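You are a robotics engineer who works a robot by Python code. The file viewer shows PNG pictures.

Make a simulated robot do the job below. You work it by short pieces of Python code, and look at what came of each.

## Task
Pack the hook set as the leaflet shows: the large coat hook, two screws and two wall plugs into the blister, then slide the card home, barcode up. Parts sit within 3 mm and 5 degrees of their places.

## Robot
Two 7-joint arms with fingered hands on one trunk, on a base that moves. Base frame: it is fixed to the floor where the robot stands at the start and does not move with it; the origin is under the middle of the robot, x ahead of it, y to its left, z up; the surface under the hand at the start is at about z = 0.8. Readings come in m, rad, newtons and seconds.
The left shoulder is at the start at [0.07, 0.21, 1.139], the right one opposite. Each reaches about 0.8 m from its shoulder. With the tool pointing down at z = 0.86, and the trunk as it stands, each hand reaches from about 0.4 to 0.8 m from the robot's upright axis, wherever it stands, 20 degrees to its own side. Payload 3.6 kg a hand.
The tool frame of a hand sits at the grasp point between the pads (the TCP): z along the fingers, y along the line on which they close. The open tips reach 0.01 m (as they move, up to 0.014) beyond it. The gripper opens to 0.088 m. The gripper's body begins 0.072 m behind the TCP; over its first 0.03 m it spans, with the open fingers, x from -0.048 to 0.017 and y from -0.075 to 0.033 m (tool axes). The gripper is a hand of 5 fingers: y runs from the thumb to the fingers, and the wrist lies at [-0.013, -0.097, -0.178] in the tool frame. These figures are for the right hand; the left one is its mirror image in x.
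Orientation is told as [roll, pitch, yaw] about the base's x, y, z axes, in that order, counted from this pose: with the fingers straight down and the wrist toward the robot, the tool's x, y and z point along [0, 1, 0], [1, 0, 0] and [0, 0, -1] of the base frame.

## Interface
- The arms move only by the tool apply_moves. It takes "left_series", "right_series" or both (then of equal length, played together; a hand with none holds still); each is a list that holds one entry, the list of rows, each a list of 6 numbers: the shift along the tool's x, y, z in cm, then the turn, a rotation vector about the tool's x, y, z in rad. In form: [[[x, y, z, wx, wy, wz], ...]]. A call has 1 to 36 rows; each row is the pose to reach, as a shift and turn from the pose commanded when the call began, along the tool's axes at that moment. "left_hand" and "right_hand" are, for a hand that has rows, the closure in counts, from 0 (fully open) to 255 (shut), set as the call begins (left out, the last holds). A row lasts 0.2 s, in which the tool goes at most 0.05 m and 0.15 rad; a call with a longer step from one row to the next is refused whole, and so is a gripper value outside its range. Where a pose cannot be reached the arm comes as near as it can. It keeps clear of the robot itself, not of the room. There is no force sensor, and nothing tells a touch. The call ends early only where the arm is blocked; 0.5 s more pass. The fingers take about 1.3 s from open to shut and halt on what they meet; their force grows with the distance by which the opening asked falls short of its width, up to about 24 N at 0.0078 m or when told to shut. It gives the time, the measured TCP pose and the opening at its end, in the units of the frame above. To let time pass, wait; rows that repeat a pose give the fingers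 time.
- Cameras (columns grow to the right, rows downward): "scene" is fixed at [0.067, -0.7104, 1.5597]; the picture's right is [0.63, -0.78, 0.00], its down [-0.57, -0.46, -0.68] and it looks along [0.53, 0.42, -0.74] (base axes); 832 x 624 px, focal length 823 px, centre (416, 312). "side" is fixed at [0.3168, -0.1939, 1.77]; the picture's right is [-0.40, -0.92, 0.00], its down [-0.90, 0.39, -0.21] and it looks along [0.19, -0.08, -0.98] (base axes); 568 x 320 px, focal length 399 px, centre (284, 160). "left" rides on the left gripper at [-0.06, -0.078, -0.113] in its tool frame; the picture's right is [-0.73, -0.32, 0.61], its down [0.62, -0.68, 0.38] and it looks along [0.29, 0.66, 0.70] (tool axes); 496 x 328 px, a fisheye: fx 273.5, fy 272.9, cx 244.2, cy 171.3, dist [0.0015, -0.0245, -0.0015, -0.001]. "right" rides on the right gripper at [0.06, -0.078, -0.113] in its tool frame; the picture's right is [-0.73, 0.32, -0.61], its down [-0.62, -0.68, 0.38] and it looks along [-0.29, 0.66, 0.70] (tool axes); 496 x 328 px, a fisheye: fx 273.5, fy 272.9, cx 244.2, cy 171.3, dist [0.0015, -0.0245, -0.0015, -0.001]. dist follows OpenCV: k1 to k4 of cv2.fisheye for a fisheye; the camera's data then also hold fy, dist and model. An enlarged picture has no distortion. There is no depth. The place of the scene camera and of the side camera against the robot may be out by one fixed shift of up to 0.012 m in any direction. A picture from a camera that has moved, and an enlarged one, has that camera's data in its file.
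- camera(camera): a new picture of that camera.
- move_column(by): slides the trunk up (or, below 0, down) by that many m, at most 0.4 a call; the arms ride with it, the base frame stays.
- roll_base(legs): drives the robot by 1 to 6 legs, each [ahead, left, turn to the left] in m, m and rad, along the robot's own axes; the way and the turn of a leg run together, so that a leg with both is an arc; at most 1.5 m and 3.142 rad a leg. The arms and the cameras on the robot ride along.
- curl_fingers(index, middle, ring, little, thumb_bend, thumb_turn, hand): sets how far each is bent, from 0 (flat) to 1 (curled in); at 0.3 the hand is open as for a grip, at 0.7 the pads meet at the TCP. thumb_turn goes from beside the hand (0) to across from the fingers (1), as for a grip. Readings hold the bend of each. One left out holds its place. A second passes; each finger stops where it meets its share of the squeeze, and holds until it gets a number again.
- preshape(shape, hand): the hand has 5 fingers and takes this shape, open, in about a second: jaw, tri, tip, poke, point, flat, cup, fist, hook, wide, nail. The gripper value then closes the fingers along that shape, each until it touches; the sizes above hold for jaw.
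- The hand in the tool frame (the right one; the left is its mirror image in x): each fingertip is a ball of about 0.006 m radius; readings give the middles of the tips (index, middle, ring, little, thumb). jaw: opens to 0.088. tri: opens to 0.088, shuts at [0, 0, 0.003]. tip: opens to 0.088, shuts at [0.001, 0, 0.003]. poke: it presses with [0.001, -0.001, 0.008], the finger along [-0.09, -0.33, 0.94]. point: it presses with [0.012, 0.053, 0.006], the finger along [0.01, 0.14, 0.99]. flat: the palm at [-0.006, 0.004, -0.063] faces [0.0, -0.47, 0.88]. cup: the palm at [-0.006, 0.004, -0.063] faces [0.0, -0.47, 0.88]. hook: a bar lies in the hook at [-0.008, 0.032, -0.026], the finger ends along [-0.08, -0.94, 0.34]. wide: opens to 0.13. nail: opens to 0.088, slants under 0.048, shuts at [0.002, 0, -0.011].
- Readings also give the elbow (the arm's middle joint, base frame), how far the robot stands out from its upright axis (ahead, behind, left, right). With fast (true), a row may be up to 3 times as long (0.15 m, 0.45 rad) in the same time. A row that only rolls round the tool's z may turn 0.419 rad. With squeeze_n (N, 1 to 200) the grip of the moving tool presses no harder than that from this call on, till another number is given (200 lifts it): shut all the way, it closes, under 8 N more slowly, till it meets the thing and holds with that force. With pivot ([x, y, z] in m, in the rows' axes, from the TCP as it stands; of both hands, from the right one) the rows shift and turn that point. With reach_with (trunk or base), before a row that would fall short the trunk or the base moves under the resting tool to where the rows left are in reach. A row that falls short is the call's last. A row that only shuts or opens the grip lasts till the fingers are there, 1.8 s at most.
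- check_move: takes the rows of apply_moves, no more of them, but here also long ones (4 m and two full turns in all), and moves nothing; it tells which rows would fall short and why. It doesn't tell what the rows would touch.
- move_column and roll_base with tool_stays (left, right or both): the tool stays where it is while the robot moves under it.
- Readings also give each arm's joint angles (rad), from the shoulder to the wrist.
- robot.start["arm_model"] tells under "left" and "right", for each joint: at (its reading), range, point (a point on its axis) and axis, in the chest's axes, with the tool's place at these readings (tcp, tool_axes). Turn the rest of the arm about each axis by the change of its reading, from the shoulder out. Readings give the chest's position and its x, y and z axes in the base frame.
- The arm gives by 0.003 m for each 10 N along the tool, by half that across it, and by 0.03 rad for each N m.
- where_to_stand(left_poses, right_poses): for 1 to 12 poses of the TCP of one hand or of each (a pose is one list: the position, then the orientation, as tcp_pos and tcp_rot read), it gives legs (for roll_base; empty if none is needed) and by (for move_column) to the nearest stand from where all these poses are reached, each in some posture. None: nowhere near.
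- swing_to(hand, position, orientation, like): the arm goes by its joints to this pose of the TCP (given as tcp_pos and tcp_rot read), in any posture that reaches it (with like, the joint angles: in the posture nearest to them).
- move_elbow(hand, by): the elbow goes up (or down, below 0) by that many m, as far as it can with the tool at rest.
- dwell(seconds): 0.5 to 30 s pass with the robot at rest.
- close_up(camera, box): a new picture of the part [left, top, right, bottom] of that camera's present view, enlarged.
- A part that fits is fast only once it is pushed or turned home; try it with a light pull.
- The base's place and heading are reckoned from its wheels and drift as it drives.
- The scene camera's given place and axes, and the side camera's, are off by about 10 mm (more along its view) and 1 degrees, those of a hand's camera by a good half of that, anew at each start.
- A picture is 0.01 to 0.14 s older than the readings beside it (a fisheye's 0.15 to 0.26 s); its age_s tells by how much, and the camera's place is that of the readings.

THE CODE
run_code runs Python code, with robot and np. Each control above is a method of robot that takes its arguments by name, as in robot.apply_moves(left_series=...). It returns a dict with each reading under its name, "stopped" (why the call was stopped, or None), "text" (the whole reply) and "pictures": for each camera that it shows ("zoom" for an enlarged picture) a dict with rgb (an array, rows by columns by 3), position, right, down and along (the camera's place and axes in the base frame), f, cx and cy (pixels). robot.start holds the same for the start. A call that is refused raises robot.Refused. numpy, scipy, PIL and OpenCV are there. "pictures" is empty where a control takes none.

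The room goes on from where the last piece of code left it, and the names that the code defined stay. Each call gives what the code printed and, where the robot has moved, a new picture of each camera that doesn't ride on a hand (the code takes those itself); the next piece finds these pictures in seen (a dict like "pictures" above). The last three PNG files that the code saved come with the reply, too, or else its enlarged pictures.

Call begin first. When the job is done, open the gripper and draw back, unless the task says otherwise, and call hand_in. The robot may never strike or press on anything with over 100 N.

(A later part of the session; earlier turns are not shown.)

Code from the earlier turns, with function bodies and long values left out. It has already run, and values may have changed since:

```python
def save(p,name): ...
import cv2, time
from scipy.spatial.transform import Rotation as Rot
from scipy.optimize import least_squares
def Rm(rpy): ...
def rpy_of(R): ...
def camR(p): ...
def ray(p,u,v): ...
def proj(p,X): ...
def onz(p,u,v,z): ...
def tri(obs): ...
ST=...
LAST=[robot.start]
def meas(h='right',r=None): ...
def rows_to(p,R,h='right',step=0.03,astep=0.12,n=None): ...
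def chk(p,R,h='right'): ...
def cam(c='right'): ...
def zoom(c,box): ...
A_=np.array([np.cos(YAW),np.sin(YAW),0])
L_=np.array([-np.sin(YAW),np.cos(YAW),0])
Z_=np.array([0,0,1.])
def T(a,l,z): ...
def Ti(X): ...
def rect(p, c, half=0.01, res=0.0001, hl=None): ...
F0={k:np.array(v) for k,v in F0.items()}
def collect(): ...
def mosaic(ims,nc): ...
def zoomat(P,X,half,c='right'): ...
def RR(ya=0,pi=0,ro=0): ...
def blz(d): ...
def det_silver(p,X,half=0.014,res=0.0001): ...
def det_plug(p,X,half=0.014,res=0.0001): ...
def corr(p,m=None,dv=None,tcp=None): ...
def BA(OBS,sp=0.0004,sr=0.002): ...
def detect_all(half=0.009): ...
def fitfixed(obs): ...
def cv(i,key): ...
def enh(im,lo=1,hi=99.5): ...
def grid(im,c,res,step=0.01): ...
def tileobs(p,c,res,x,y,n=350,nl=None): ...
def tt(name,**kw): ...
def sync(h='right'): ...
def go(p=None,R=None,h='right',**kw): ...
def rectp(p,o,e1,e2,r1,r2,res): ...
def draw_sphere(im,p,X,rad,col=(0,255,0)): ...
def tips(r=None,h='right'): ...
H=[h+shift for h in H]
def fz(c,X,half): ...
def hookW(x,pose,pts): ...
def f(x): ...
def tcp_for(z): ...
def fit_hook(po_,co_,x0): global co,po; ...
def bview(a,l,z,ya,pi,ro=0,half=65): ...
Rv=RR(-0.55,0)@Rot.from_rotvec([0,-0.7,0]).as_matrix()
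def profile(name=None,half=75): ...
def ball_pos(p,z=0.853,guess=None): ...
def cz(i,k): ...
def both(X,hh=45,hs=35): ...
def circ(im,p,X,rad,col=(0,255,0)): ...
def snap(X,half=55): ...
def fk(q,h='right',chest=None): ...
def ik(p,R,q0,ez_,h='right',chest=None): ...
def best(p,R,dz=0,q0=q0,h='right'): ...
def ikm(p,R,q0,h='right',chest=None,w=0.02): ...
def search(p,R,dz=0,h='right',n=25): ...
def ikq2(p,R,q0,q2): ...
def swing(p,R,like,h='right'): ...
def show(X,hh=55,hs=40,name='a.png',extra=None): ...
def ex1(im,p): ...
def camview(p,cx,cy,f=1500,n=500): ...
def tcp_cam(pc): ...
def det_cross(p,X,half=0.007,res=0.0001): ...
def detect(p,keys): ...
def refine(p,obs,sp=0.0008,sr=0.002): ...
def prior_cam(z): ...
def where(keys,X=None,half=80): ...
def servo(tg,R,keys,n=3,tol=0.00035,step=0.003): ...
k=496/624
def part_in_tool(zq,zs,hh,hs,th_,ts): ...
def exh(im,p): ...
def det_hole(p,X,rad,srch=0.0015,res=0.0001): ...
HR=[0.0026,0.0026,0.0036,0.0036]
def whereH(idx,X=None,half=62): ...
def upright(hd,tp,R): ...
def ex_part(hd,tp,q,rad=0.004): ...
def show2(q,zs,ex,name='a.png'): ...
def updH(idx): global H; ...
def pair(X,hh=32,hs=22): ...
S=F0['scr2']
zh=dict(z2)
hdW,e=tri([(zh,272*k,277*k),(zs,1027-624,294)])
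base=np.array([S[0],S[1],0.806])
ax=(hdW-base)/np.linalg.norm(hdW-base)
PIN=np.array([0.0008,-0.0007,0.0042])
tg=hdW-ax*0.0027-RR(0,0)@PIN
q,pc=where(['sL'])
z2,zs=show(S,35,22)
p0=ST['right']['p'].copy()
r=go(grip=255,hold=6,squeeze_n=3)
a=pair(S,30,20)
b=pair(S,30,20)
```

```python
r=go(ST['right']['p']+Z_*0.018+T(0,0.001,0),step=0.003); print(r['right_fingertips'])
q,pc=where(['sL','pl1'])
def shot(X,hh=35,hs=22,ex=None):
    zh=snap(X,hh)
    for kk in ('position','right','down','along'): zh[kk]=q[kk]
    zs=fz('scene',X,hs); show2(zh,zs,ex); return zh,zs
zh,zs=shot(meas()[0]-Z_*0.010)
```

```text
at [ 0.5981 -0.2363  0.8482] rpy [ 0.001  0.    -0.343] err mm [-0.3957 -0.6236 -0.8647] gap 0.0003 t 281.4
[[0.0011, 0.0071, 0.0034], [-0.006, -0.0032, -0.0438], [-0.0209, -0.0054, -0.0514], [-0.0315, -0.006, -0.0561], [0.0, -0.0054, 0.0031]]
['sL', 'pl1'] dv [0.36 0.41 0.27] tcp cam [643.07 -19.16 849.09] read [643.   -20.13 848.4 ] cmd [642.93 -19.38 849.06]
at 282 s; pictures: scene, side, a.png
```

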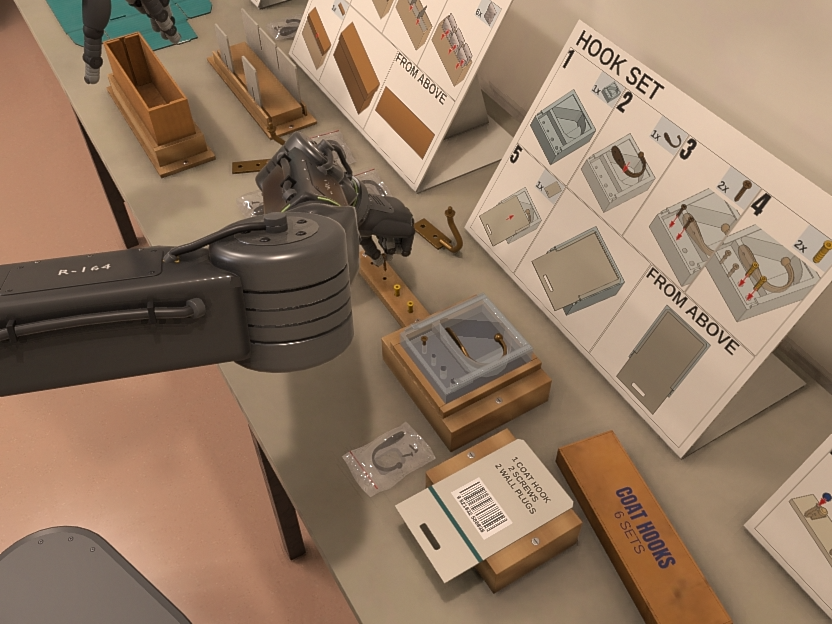

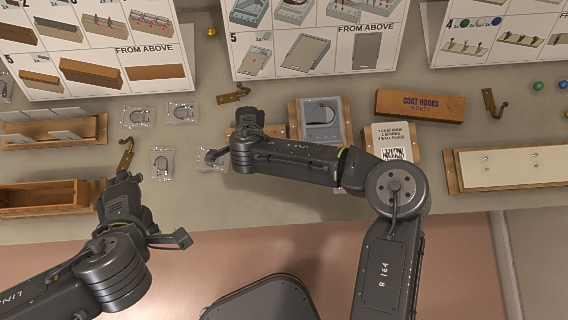

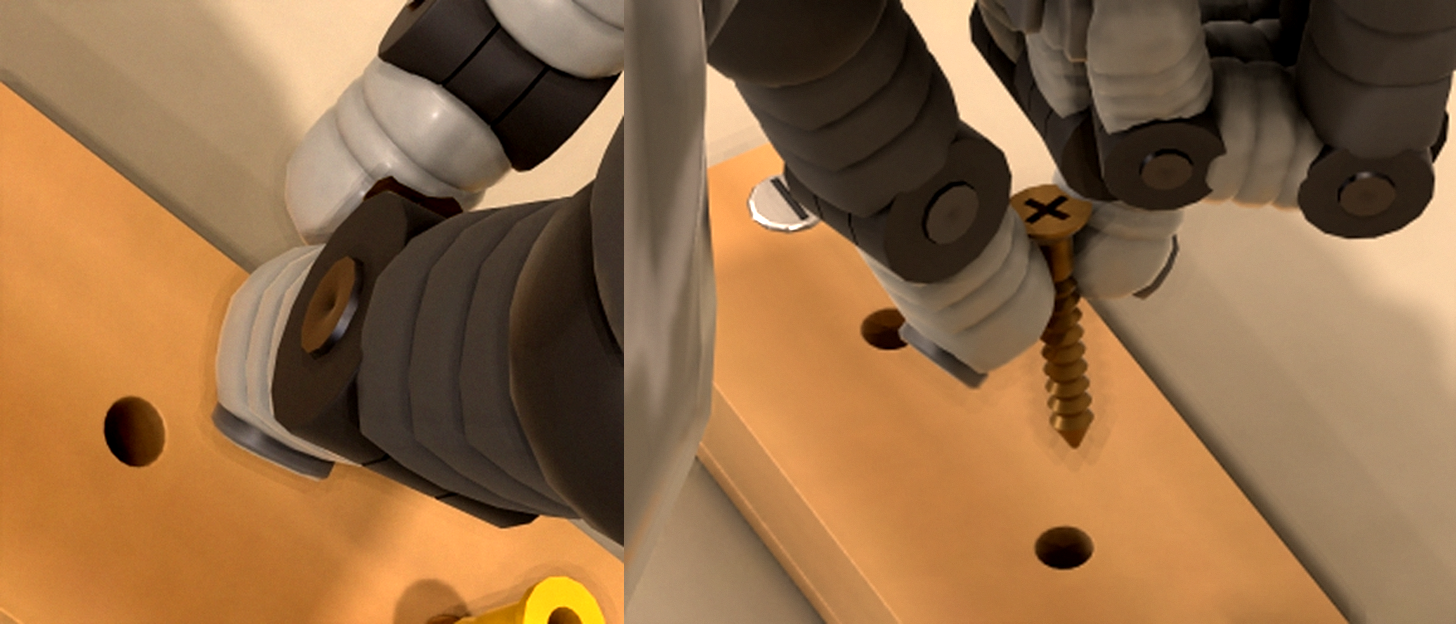

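```python
V=[(zs,tcp_cam(q))]
go(ST['right']['p']+Z_*0.06,step=0.015)
pv=T(0.611,-0.19,0.905)
go(pv+Z_*0.005,step=0.02)
ims=[]
for ya in (-0.9,0.45,0.0):
    go(pv,RR(ya,0),astep=0.08,quiet=True); q=whereH([1,2,3],X=H[1],half=70)
    zz=fz('scene',meas()[0]-Z_*0.012,20); V.append((zz,tcp_cam(q))); ims.append(enh(zz['rgb'])[:,166:666])
save(np.hstack(ims),'a.png')
```

```text
at [ 0.5975 -0.2356  0.9088] rpy [ 0.001  0.    -0.343] err mm [-0.9957  0.0764 -0.2647] gap 0.0003 t 283.8
at [ 0.5102 -0.3841  0.9095] rpy [ 0.003  0.    -0.343] err mm [-0.5397  1.3425 -0.5   ] gap 0.0003 t 286.1
['h1:9', 'h2:6'] dv [-0.86 -0.24  0.11] tcp cam [ 610.2  -190.26  905.03] read [ 610.81 -189.6   904.9 ] cmd [ 611. -190.  905.]
['h1:9', 'h2:8', 'h3:9'] dv [ 0.74  0.64 -0.2 ] tcp cam [ 610.95 -189.29  905.15] read [ 609.95 -190.44  905.7 ] cmd [ 611. -190.  905.]
['h1:9', 'h2:9', 'h3:9'] dv [-0.3   0.22 -0.22] tcp cam [ 610.9  -190.25  904.46] read [ 611.47 -190.85  904.3 ] cmd [ 611. -190.  905.]
at 296 s; pictures: scene, side, a.png
```

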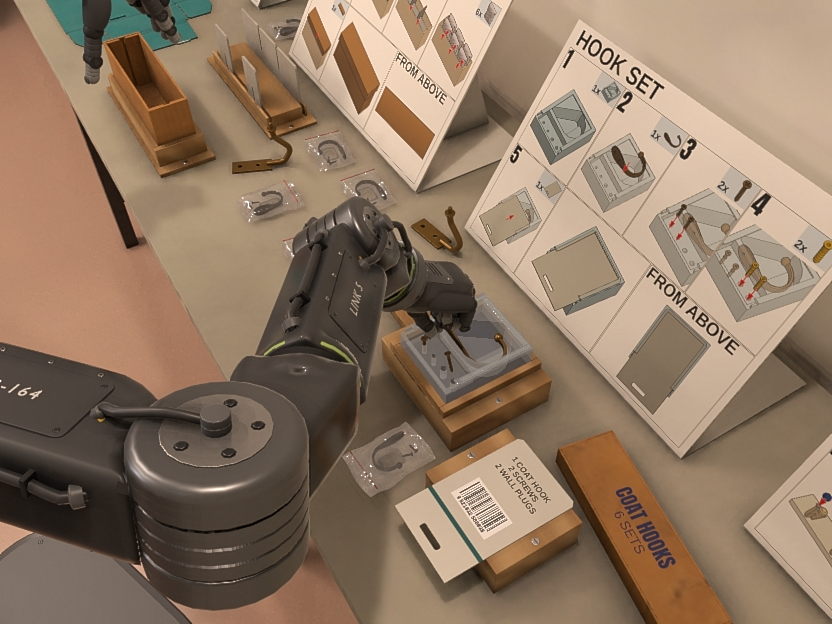

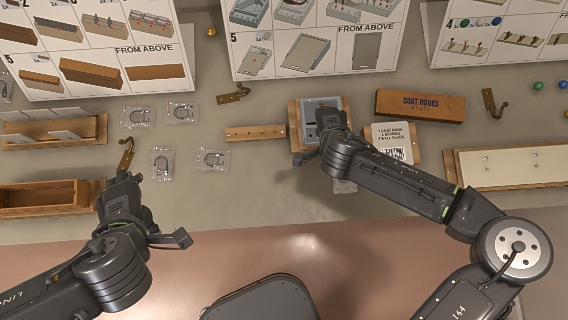

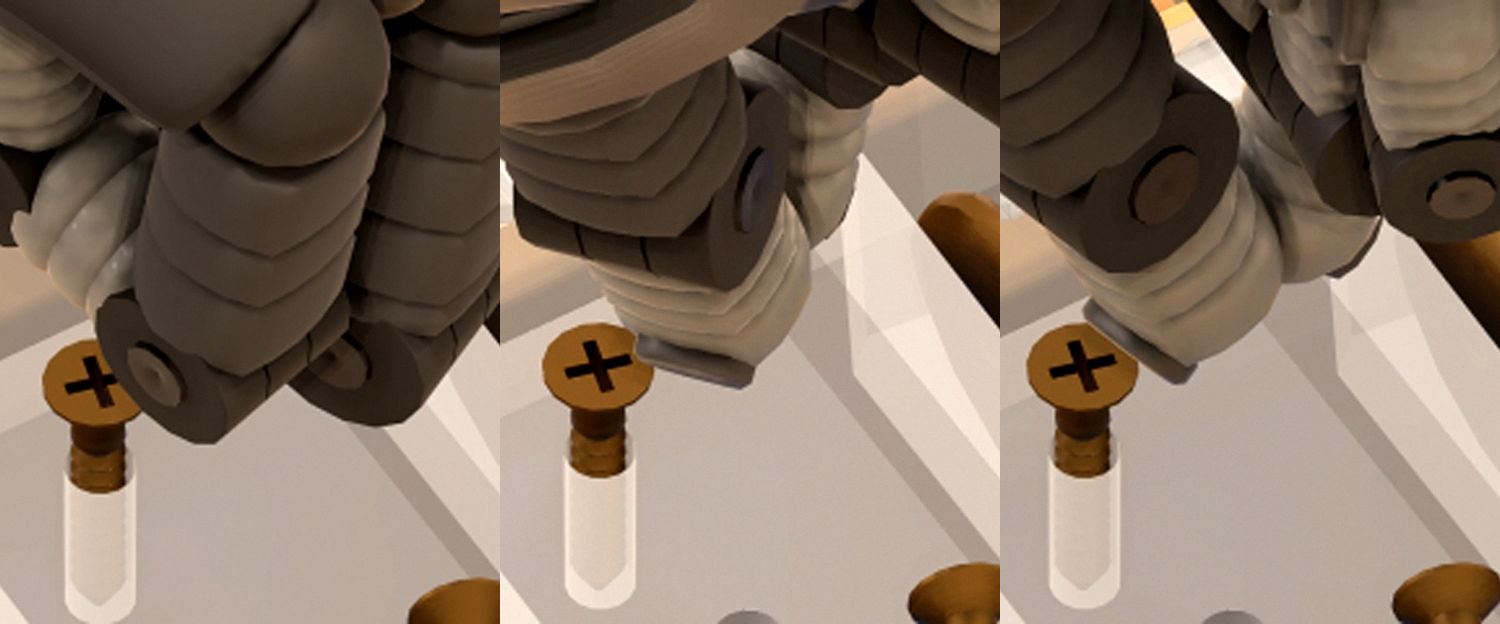

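```python
zz=fz('scene',H[2]+Z_*0.005,35); save(enh(zz['rgb']),'a.png')
r=go(grip=200,hold=2,quiet=True)
def bview2(a,l,z,ya,pi,ro=0,half=45):
    go(T(a,l,z),RR(ya,pi,ro),quiet=True); zz=prior_cam(snap(T(0.612,-0.2,0.858),half)); o=[]
    for i in (1,2,3):
        Y,sc=det_hole(zz,H[i],HR[i])
        if sc>6: o.append((i,H[i],proj(zz,Y)[0]))
    print([x[0] for x in o]); return refine(zz,o,0.0005,0.0015)[0]
B3=[bview2(0.64,-0.25,0.93,0,0.35),bview2(0.60,-0.24,0.92,0,0.0)]
save(mosaic([rectp(p,T(0,0,0.858),-L_,A_,(0.15,0.25),(0.585,0.645),0.000125) for p in B3],1),'b.png')
```

```text
[1]
[1, 2, 3]
at 301 s; pictures: scene, side, a.png, b.png
```

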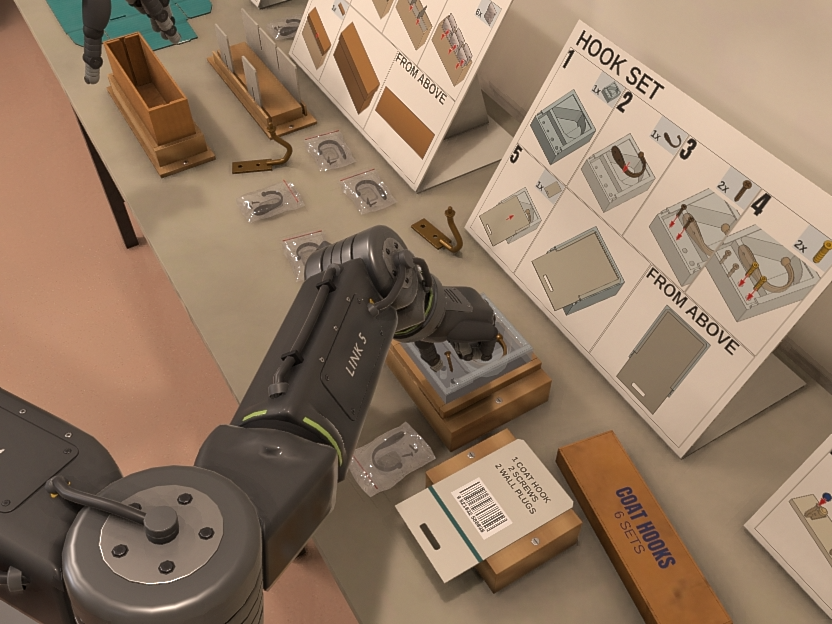

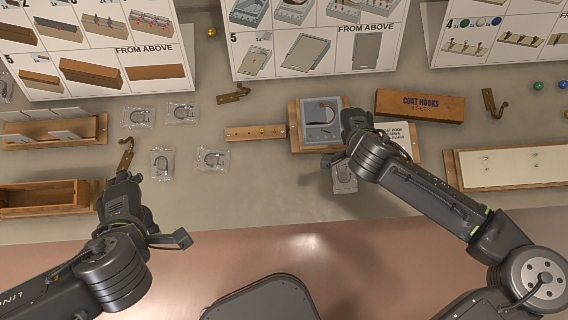

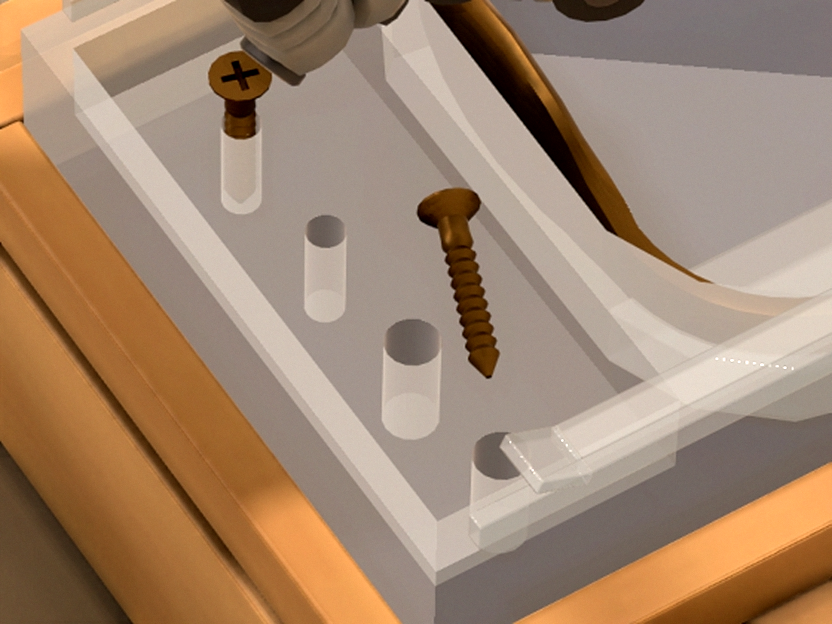

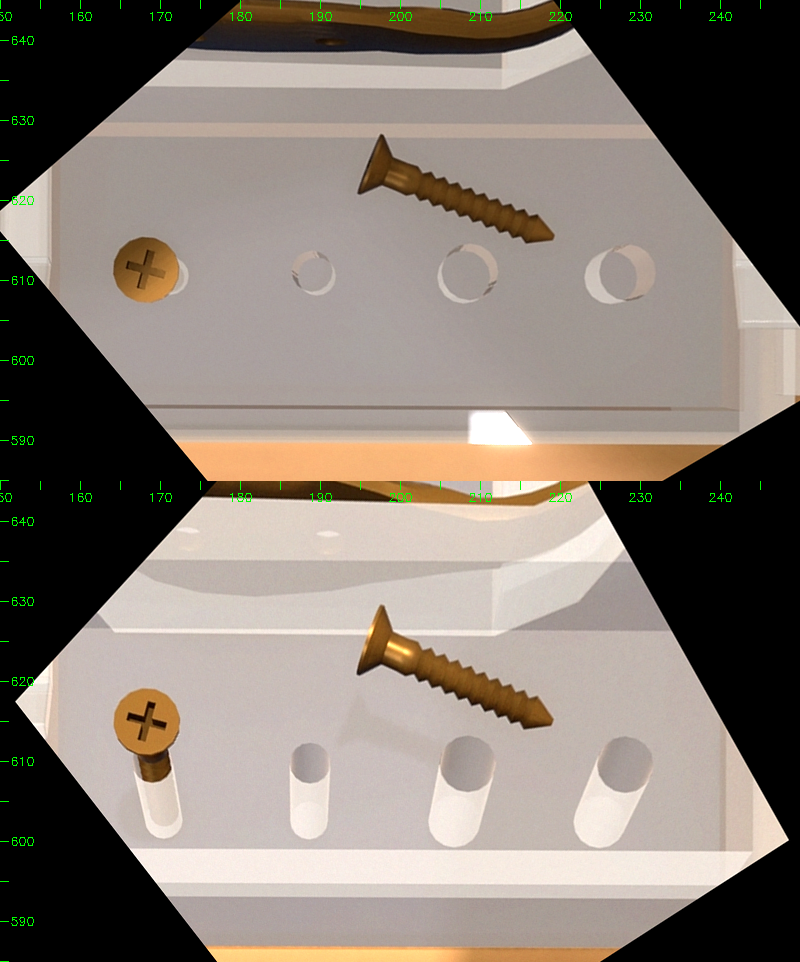

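```python
go(T(0.58,-0.25,0.96),RR(-0.3,0),quiet=True)
print(chk(T(0.58,-0.25,0.96),Rv)[:200])
go(T(0.58,-0.25,0.96),Rv)
def profile2(half=45,rng=(-0.045,0.045),rz=(-0.018,0.04),res=0.000125):
    LAST[0]=robot.dwell(seconds=0.5); p,R=meas(); p=0.5*(p+ST['right']['p']); zs=fz('scene',p-R[:,2]*0.012,half)
    return rectp(zs,p,R[:,1],-R[:,2],rng,rz,res)
ims=[]
for g in (238,241,244,247):
    go(grip=205,hold=2,quiet=True); r=go(grip=g,hold=5,quiet=True,squeeze_n=4); print('tip',g,r['right_finger_gap'],r['right_fingertips'][0],r['right_fingertips'][4],r['right_bend']); ims.append(profile2(30,(-0.025,0.025),(-0.016,0.016),0.0001))
save(mosaic(ims,2),'b.png')
r=robot.preshape(shape='nail',hand='right'); ims=[]
for g in (200,215,232,243):
    r=go(grip=g,hold=5,quiet=True,squeeze_n=4); print('nail',g,r['right_finger_gap'],r['right_fingertips'],r['right_bend']); ims.append(profile2())
save(mosaic(ims,2),'a.png')
```

```text
right hand would fall short: row 3, 4, 5, 6 (row 3: joint 3, 6 at its end (1 is at the shoulder); short by 0.001 m and 0.087 rad; another posture of the arm reaches the last pose; with reach_with the 
at [ 0.4625 -0.4311  0.9585] rpy [-0.278  0.022 -0.746] err mm [ 1.2254  0.3229 -1.5   ] gap 0.0194 t 303.7
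!! off target 0.0019636469787513594 0.4461469203674897
clock: 303.7
left_tcp_pos: [0.4664, -0.0285, 1.1138]
left_tcp_rot: [0.002, 0.002, 0.002]
left_finger_gap: 0.0876
left_shape: jaw
left_bend: [0.3, 0.3, 0.3, 0.3, 0.3, 0.97]
left_fingertips: [[-0.0055, 0.0492, 0.0019], [0.0093, 0.0496, 0.0023], [0.023, 0.0505, -0.0011], [0.0368, 0.0482, -0.0163], [-0.0002, -0.0503, 0.0013]]
left_joint angles: [2.175, 0.297, -1.768, 1.904, 1.463, -1.389, 1.621]
left_
tip 238 0.0053 [0.001, 0.0093, 0.0042] [0.0004, -0.0103, 0.0018] [0.67, 0.93, 0.95, 0.96, 0.67, 1.0]
tip 241 0.0049 [0.001, 0.0091, 0.0035] [0.0, -0.0088, 0.0015] [0.66, 0.93, 0.95, 0.96, 0.68, 1.0]
tip 244 0.0039 [0.0012, 0.0077, 0.0043] [0.0002, -0.0076, 0.0018] [0.67, 0.93, 0.95, 0.96, 0.68, 1.0]
tip 247 0.0029 [0.0005, 0.0084, 0.0034] [0.0002, -0.0083, 0.0013] [0.67, 0.93, 0.95, 0.96, 0.68, 1.0]
nail 200 0.0192 [[0.0022, 0.0159, -0.0112], [-0.0073, -0.0027, -0.0388], [-0.0211, -0.0057, -0.0458], [-0.0303, -0.0072, -0.0518], [0.0032, -0.0154, -0.0117]] [0.72, 0.93, 0.95, 0.96, 0.5, 1.0]
nail 215 0.0133 [[0.0029, 0.0134, -0.0108], [-0.0073, -0.0027, -0.0388], [-0.0206, -0.0051, -0.0474], [-0.0302, -0.0075, -0.0525], [0.0019, -0.0138, -0.0098]] [0.72, 0.93, 0.95, 0.96, 0.5, 1.0]
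nail 232 0.0088 [[0.0038, 0.0105, -0.0102], [-0.0073, -0.0027, -0.0388], [-0.0206, -0.0052, -0.0465], [-0.0302, -0.0075, -0.0525], [0.0022, -0.0102, -0.0122]] [0.73, 0.93, 0.95, 0.96, 0.5, 1.0]
nail 243 0.0049 [[0.0035, 0.0078, -0.0106], [-0.0071, -0.0041, -0.0386], [-0.0207, -0.0056, -0.0464], [-0.0302, -0.0075, -0.0525], [0.0019, -0.009, -0.013]] [0.74, 0.93, 0.95, 0.96, 0.5, 1.0]
at 328 s; pictures: scene, side, b.png, a.png
```

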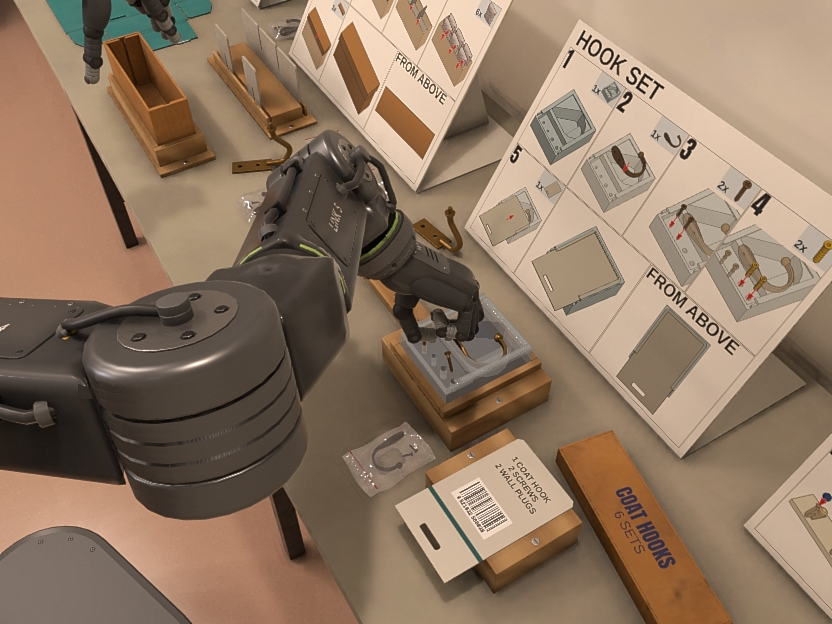

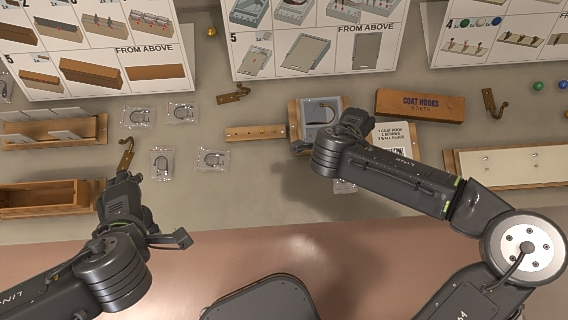

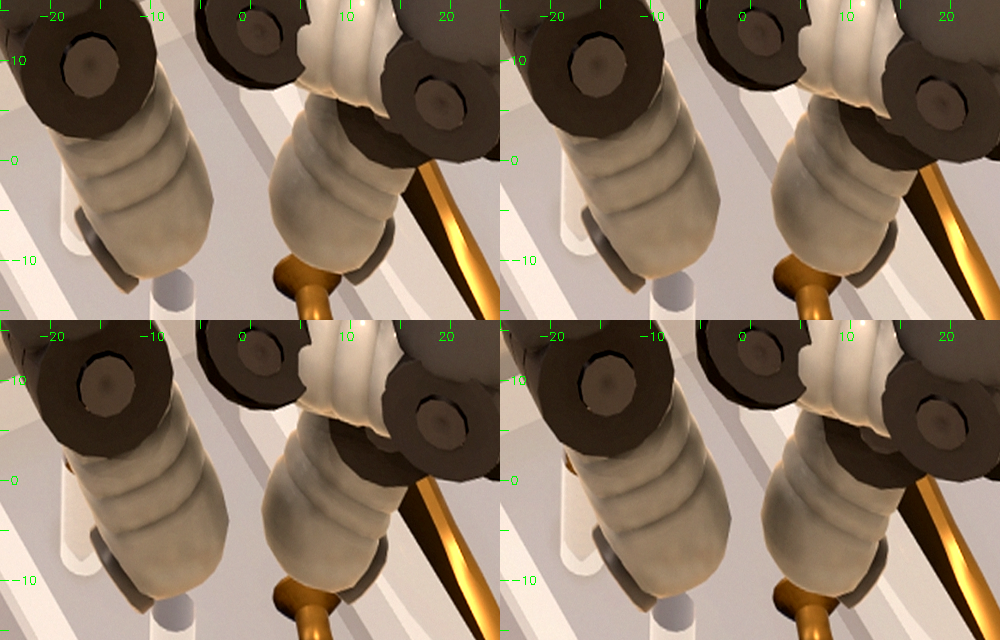

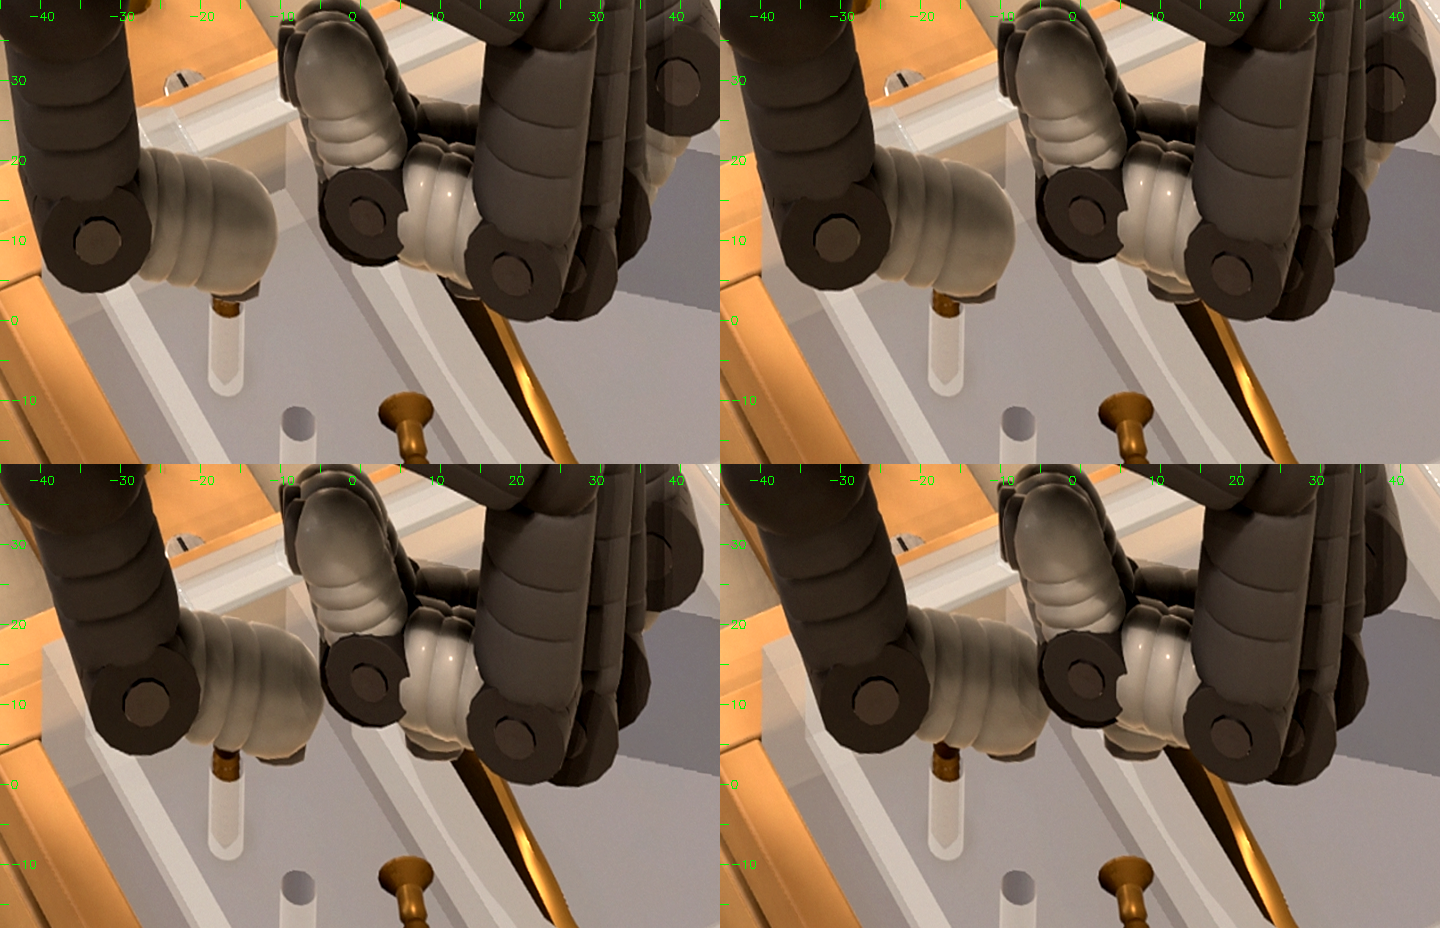

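```python
go(T(0.60,-0.22,0.95),RR(0,0),quiet=True)
r=robot.preshape(shape='poke',hand='right'); LAST[0]=r
for ya in (1.57,1.2,-1.57):
    print(ya,chk(T(0.615,-0.215,0.92),RR(ya,0))[:300])
    qq,res,mg,el=ikm(T(0.615,-0.215,0.866),RR(ya,0),np.array(LAST[0]['right_joint angles']),w=0.1); print(np.round(qq,2),res,mg,el)
print(LAST[0]['right_joint angles'])
```

```text
1.57 every row is in reach
right fingertips at the last pose, as now bent (base frame): [[0.506, -0.406, 0.916], [0.513, -0.415, 0.955], [0.524, -0.423, 0.962], [0.535, -0.428, 0.967], [0.498, -0.405, 0.953]]
[ 1.58  1.18 -1.99  1.23  2.43 -1.04 -1.52] 0.0004226084422746889 0.37070961309464234 [ 0.2128 -0.484   1.1494]
1.2 every row is in reach
right fingertips at the last pose, as now bent (base frame): [[0.508, -0.406, 0.916], [0.511, -0.417, 0.955], [0.518, -0.429, 0.962], [0.527, -0.437, 0.967], [0.5, -0.402, 0.952]]
[ 1.58  1.3  -1.97  1.44  2.23 -0.77 -1.07] 3.376084640776059e-10 0.5998793061784253 [ 0.1793 -0.4991  1.15  ]
-1.57 right hand would fall short: row 10, 11, 12 (row 10: joint 3, 6 at its end (1 is at the shoulder); short by 0.001 m and 0.122 rad; another posture of the arm reaches the last pose; with reach_with the robot looks for a place from which the rows are in reach)
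right fingertips at the last pose, as now
[ 1.91  0.72 -2.53  1.47  1.55 -1.41  2.58] 0.004599170157039913 7.900347043232614e-12 [ 0.306  -0.4009  1.2168]
[2.149, 1.443, -2.286, 2.009, 1.009, -1.045, 1.077]
at 331 s; pictures: scene, side
```

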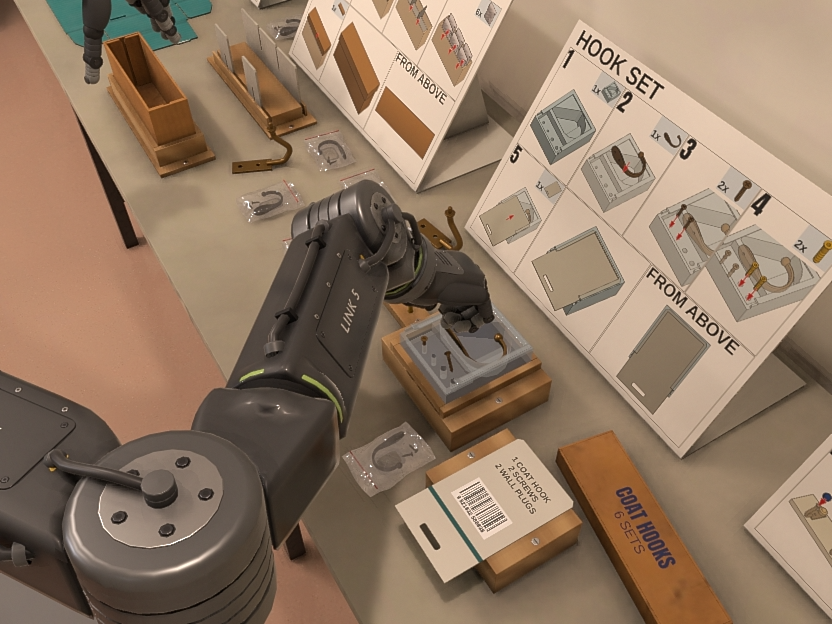

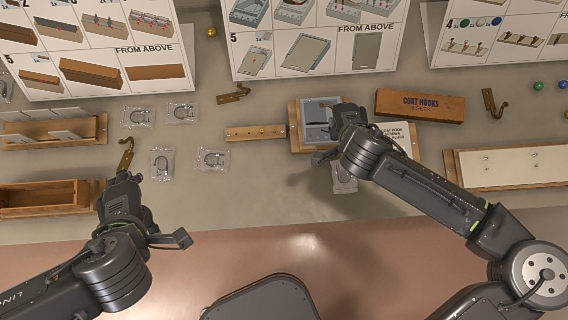

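```python
R90=RR(np.pi/2,0)
go(T(0.615,-0.215,0.93),R90,astep=0.12); print(LAST[0]['right_joint angles'],LAST[0]['right_fingertips'])
go(T(0.6225,-0.222,0.888),R90,step=0.01)
q=whereH([1,2,3],X=T(0.612,-0.21,0.86),half=60)
zh,zs=shot(T(0.612,-0.21,0.862),55,35,exh)
```

```text
at [ 0.5063 -0.4099  0.9306] rpy [0.005 0.001 1.23 ] err mm [0.2509 0.4222 0.6   ] gap 0.0 t 334.6
[1.796, 1.225, -2.047, 1.311, 2.37, -1.152, -1.395] [[0.0025, 0.0012, 0.0029], [-0.0068, -0.0022, -0.0392], [-0.0208, -0.0064, -0.0465], [-0.0317, -0.0079, -0.0523], [0.0053, -0.0038, -0.0347]]
at [ 0.5106 -0.4199  0.8882] rpy [0.009 0.001 1.23 ] err mm [-0.1398 -0.4538  0.2   ] gap 0.0 t 336.1
['h1:11', 'h2:10', 'h3:8'] dv [0.43 0.37 0.14] tcp cam [ 622.82 -221.65  888.21] read [ 622.5 -222.7  888.1] cmd [ 622.5 -222.   888. ]
at 337 s; pictures: scene, side, a.png
```

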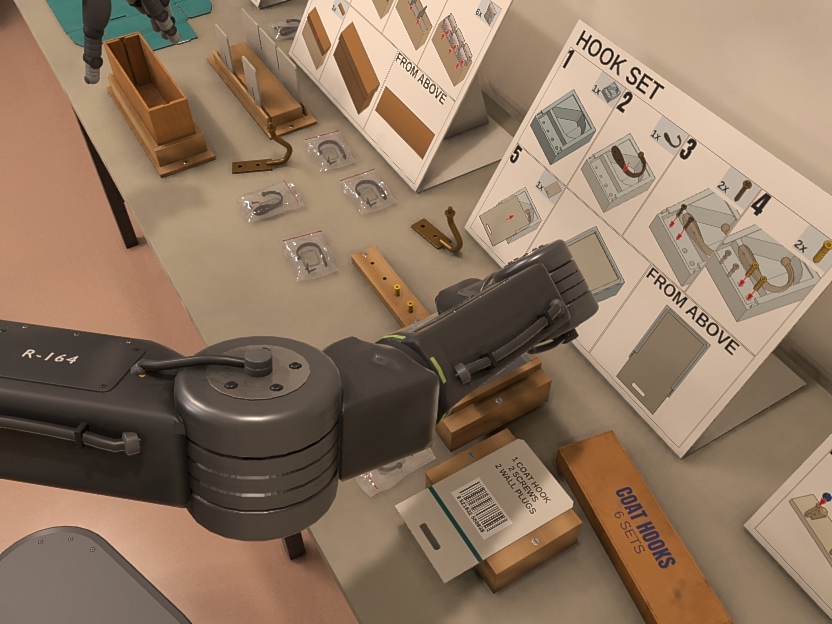

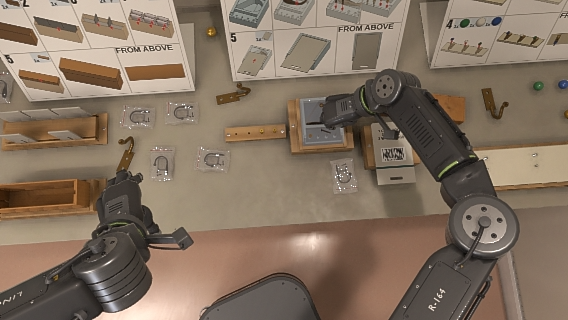

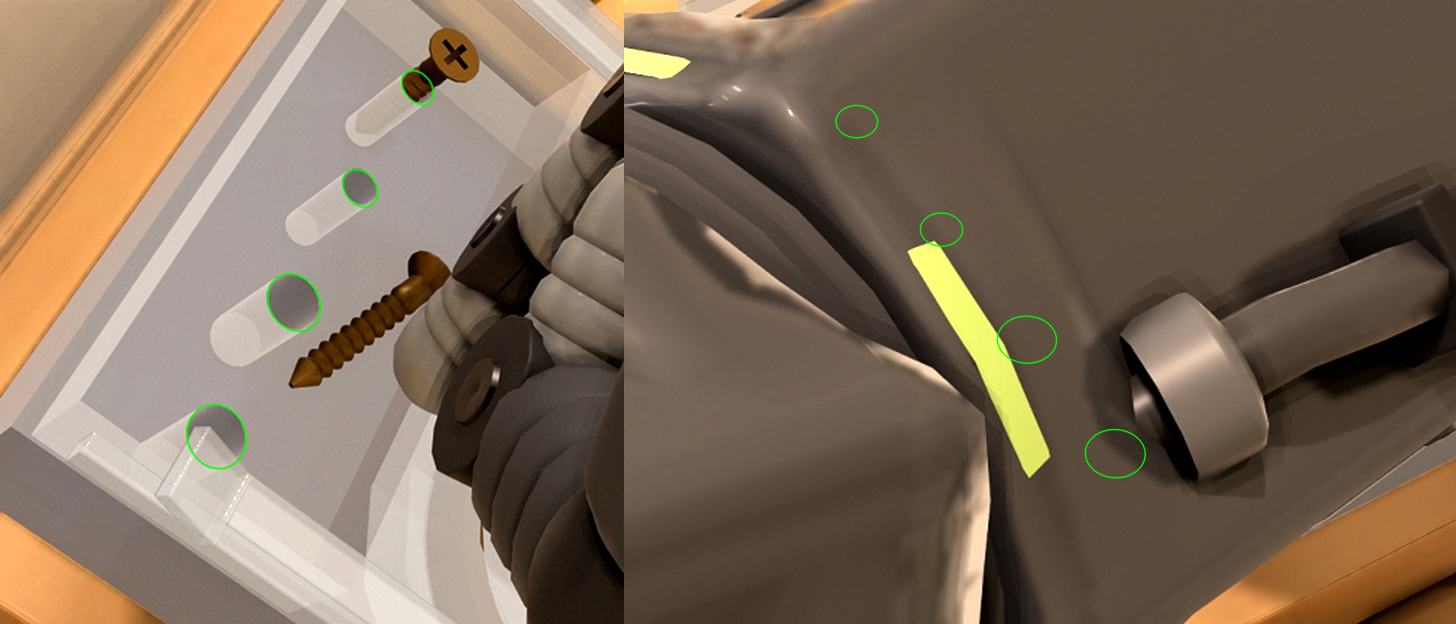

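```python
CL=np.array([-0.06,-0.078,-0.113]); dL=np.array([-0.1,0.62,0.78]); dL/=np.linalg.norm(dL)
def left_pose(tgt,psi,pitch,dist):
    R=RR(psi,0)@Rot.from_rotvec([-pitch,0,0]).as_matrix()
    c=tgt-R@dL*dist; return c-R@CL,R,c
ql=np.array(LAST[0]['left_joint angles']); tgt=T(0.612,-0.205,0.86)
for psi in (-0.9,-1.1,-1.3):
    for pitch in (0.1,0.25):
        for dist in (0.26,0.32):
            p,R,c=left_pose(tgt,psi,pitch,dist); qq,res,mg,el=ikm(p,R,ql,'left',w=0.1)
            d=Ti(tgt-c); print(psi,pitch,dist,'tcp',np.round(Ti(p),3),'elev',round(np.degrees(np.arctan2(-d[2],np.hypot(d[0],d[1])))),'az',round(np.degrees(np.arctan2(d[1],d[0]))),np.round(qq,2),round(res,3),round(mg,2),np.round(el,2))
```

```text
-0.9 0.1 0.26 tcp [ 0.622 -0.08   0.941] elev 45 az -60 [ 1.44 -0.4  -1.57  0.58  1.7  -0.73 -0.36] 0.073 0.0 [0.34 0.06 1.13]
-0.9 0.1 0.32 tcp [ 0.601 -0.044  0.984] elev 45 az -60 [ 1.55 -0.23 -1.57  0.84  1.71 -0.83 -0.23] 0.002 0.17 [0.36 0.11 1.15]
-0.9 0.25 0.26 tcp [ 0.616 -0.071  0.926] elev 37 az -59 [ 1.38 -0.29 -1.57  0.75  1.69 -0.61 -0.36] 0.002 0.12 [0.35 0.1  1.11]
-0.9 0.25 0.32 tcp [ 0.591 -0.03   0.962] elev 37 az -59 [ 1.46 -0.06 -1.57  1.11  1.57 -0.64 -0.12] 0.0 0.34 [0.37 0.16 1.13]
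-1.1 0.1 0.26 tcp [ 0.647 -0.084  0.941] elev 45 az -71 [ 1.42 -0.4  -1.57  0.52  1.88 -0.64 -0.7 ] 0.264 0.0 [0.34 0.06 1.12]
-1.1 0.1 0.32 tcp [ 0.634 -0.045  0.984] elev 45 az -71 [ 1.54 -0.4  -1.57  0.42  2.04 -0.88 -0.79] 0.1 0.0 [0.34 0.06 1.15]
-1.1 0.25 0.26 tcp [ 0.642 -0.075  0.926] elev 37 az -70 [ 1.38 -0.4  -1.57  0.45  2.1  -0.64 -0.93] 0.144 0.0 [0.34 0.06 1.11]
-1.1 0.25 0.32 tcp [ 0.626 -0.03   0.962] elev 37 az -70 [ 1.47 -0.29 -1.57  0.53  2.16 -0.83 -0.91] 0.005 0.11 [0.35 0.09 1.13]
-1.3 0.1 0.26 tcp [ 0.67  -0.094  0.941] elev 45 az -83 [ 1.4  -0.4  -1.57  0.51  2.   -0.57 -0.97] 0.483 0.0 [0.34 0.06 1.11]
-1.3 0.1 0.32 tcp [ 0.665 -0.052  0.984] elev 45 az -83 [ 1.51 -0.4  -1.57  0.4   2.13 -0.78 -1.04] 0.345 0.0 [0.34 0.06 1.14]
-1.3 0.25 0.26 tcp [ 0.667 -0.083  0.926] elev 37 az -82 [ 1.36 -0.4  -1.57  0.43  2.21 -0.57 -1.18] 0.396 0.0 [0.34 0.06 1.1 ]
-1.3 0.25 0.32 tcp [ 0.66  -0.036  0.962] elev 37 az -82 [ 1.45 -0.4  -1.57  0.29  2.32 -0.82 -1.24] 0.253 0.0 [0.34 0.06 1.13]
at 337 s; pictures: none, as the robot has not moved
```

```python
LEFT0=(ST['left']['p'].copy(),ST['left']['R'].copy())
r=robot.preshape(shape='fist',hand='left'); LAST[0]=r
pL,RL,cL=left_pose(tgt,-1.0,0.2,0.32)
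print(chk(pL,RL,'left')[:300])
go(pL,RL,h='left'); print(LAST[0]['left_joint angles'])
LAST[0]=robot.dwell(seconds=0.5); PL=cam('left'); save(PL,'a.png')
zl=zoomat(PL,tgt,45,'left'); save(enh(zl['rgb']),'b.png')
```

```text
every row is in reach
left fingertips at the last pose, as now bent (base frame): [[0.555, -0.225, 1.013], [0.567, -0.221, 1.012], [0.58, -0.216, 1.017], [0.59, -0.212, 1.017], [0.549, -0.257, 0.991]]
at [ 0.5652 -0.2386  0.9693] rpy [ 0.003 -0.199 -1.345] err mm [ 1.3886 -0.4122 -0.3706] gap 0.0 t 341.7
[1.477, -0.188, -1.525, 0.82, 1.824, -0.77, -0.499]
at 342 s; pictures: scene, side, a.png, b.png
```

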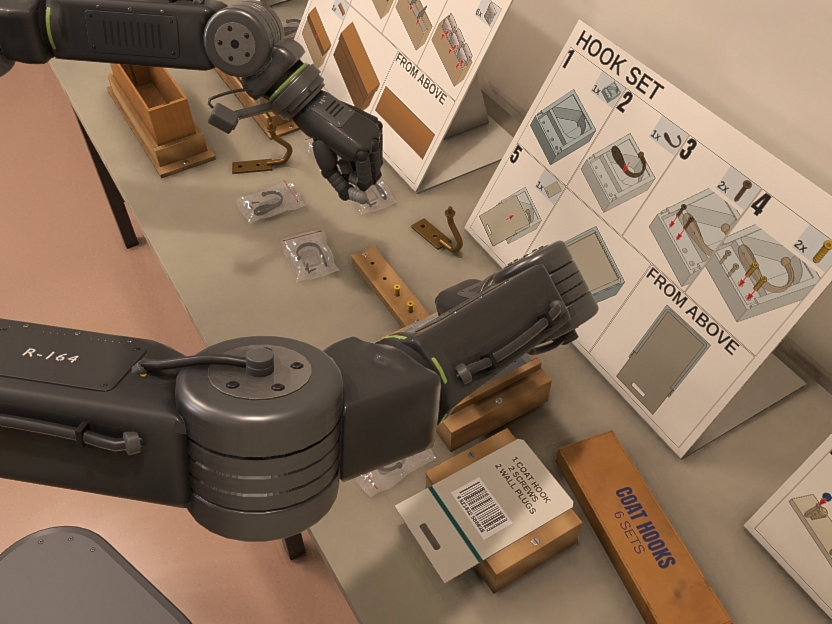

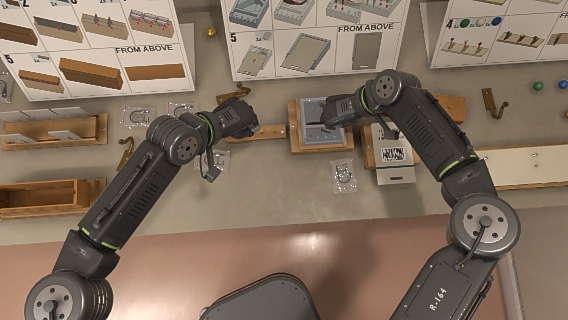

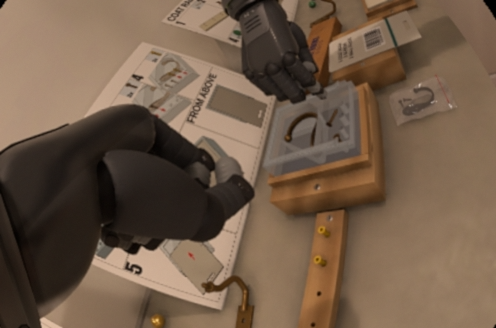

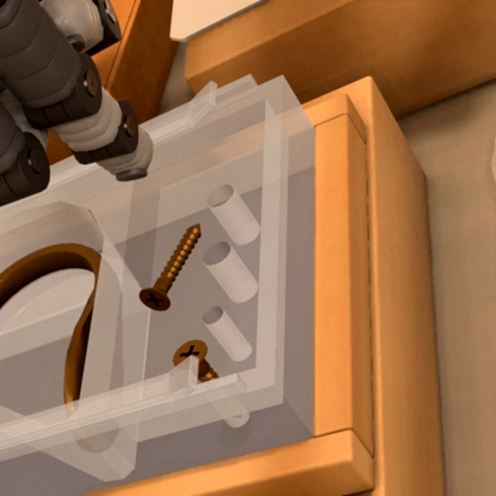

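```python
def setpose(p,ref):
    q=dict(p)
    for kk in ('position','right','down','along'): q[kk]=ref[kk]
    return q
def fitcam(ref,obs,sp=0.006,sr=0.015):
    def f(m):
        c=corr(ref,m); r=[]
        for p,X,uv in obs: r+=list((proj(setpose(p,c),X)[0]-uv)/p['f']*np.linalg.norm(X-c['position'])/0.00015)
        return np.array(r+list(m[:3]/sp)+list(m[3:]/sr))
    s=least_squares(f,np.zeros(6),x_scale=0.001); return corr(ref,s.x),s
o=[(zl,H[3],(220,195)),(zl,H[2],(216,253)),(zl,H[1],(213,315)),(PL,F0['pl2'],(326,232)),(PL,F0['pl1'],(321,261)),(PL,F0['nL'],(317,187))]
LC,s=fitcam(PL,o); print(s.x,np.round(s.fun,1))
o=o[:3]
for kf in ('pl1','pl2','nL','sR','cL'):
    zz=setpose(zoomat(LC,F0[kf],27,'left'),LC)
    for kk_,X,uv in detect(zz,[kf]): o.append((zz,X,uv)); print(kf)
LC,s=fitcam(LC,o); print(s.x,np.round(s.fun,1))
def lz(X,half=30,idx=(1,2,3)):
    z=setpose(zoomat(LC,X,half,'left'),LC); o=[]
    for i in idx:
        u,v=proj(z,H[i])[0]
        if 20<u<476 and 20<v<476:
            Y,sc=det_hole(z,H[i],HR[i],0.001)
            if sc>5: o.append((z,H[i],proj(z,Y)[0]))
    if o:
        c,s=fitcam(z,o,0.0003,0.0005); z=setpose(z,c)
    return z
def duo(X,hh=40,hl=30,idx=(1,2,3),name='a.png',ex=None,ret=False):
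    global q
    q=whereH(idx,X=T(0.612,-0.205,0.86),half=60); zh=setpose(zoomat(setpose(cam(),q),X,hh),q); zl=lz(X,hl,idx); ims=[]
    for p in (zh,zl):
        im=np.ascontiguousarray(enh(p['rgb']))
        if ex: ex(im,p)
        ims.append(cv2.resize(im,(744,744),interpolation=cv2.INTER_CUBIC))
    im=np.hstack(ims)
    if name: save(im,name)
    return (zh,zl,im)
def tri2(zh,zl,a,b):
    X,e=tri([(zh,a[0]/1.5,a[1]/1.5),(zl,(b[0]-744)/1.5,b[1]/1.5)]); return X,e
zh,zl,_=duo(T(0.617,-0.215,0.87),ex=exh)
```

```text
[-0.0017  0.0081  0.0109  0.0231  0.0251  0.011 ] [ -4.9   0.4   0.4  -1.    3.5  -2.2 -11.   -6.5   1.4   3.1  10.6   6.3  -0.3   1.4   1.8   1.5   1.7   0.7]
nL
sR
[ 0.0042 -0.0046 -0.0045 -0.0211 -0.014  -0.0124] [-0.9  0.1  0.6  0.1  0.3 -0.1  0.1 -0.8 -0.1  0.6  0.7 -0.8 -0.7 -1.4 -0.9 -0.8]
['h1:11', 'h2:10', 'h3:8'] dv [0.31 0.14 0.12] tcp cam [ 622.54 -222.1   887.77] read [ 622.12 -222.83  887.2 ] cmd [ 622.5 -222.   888. ]
at 343 s; pictures: scene, side, a.png
```

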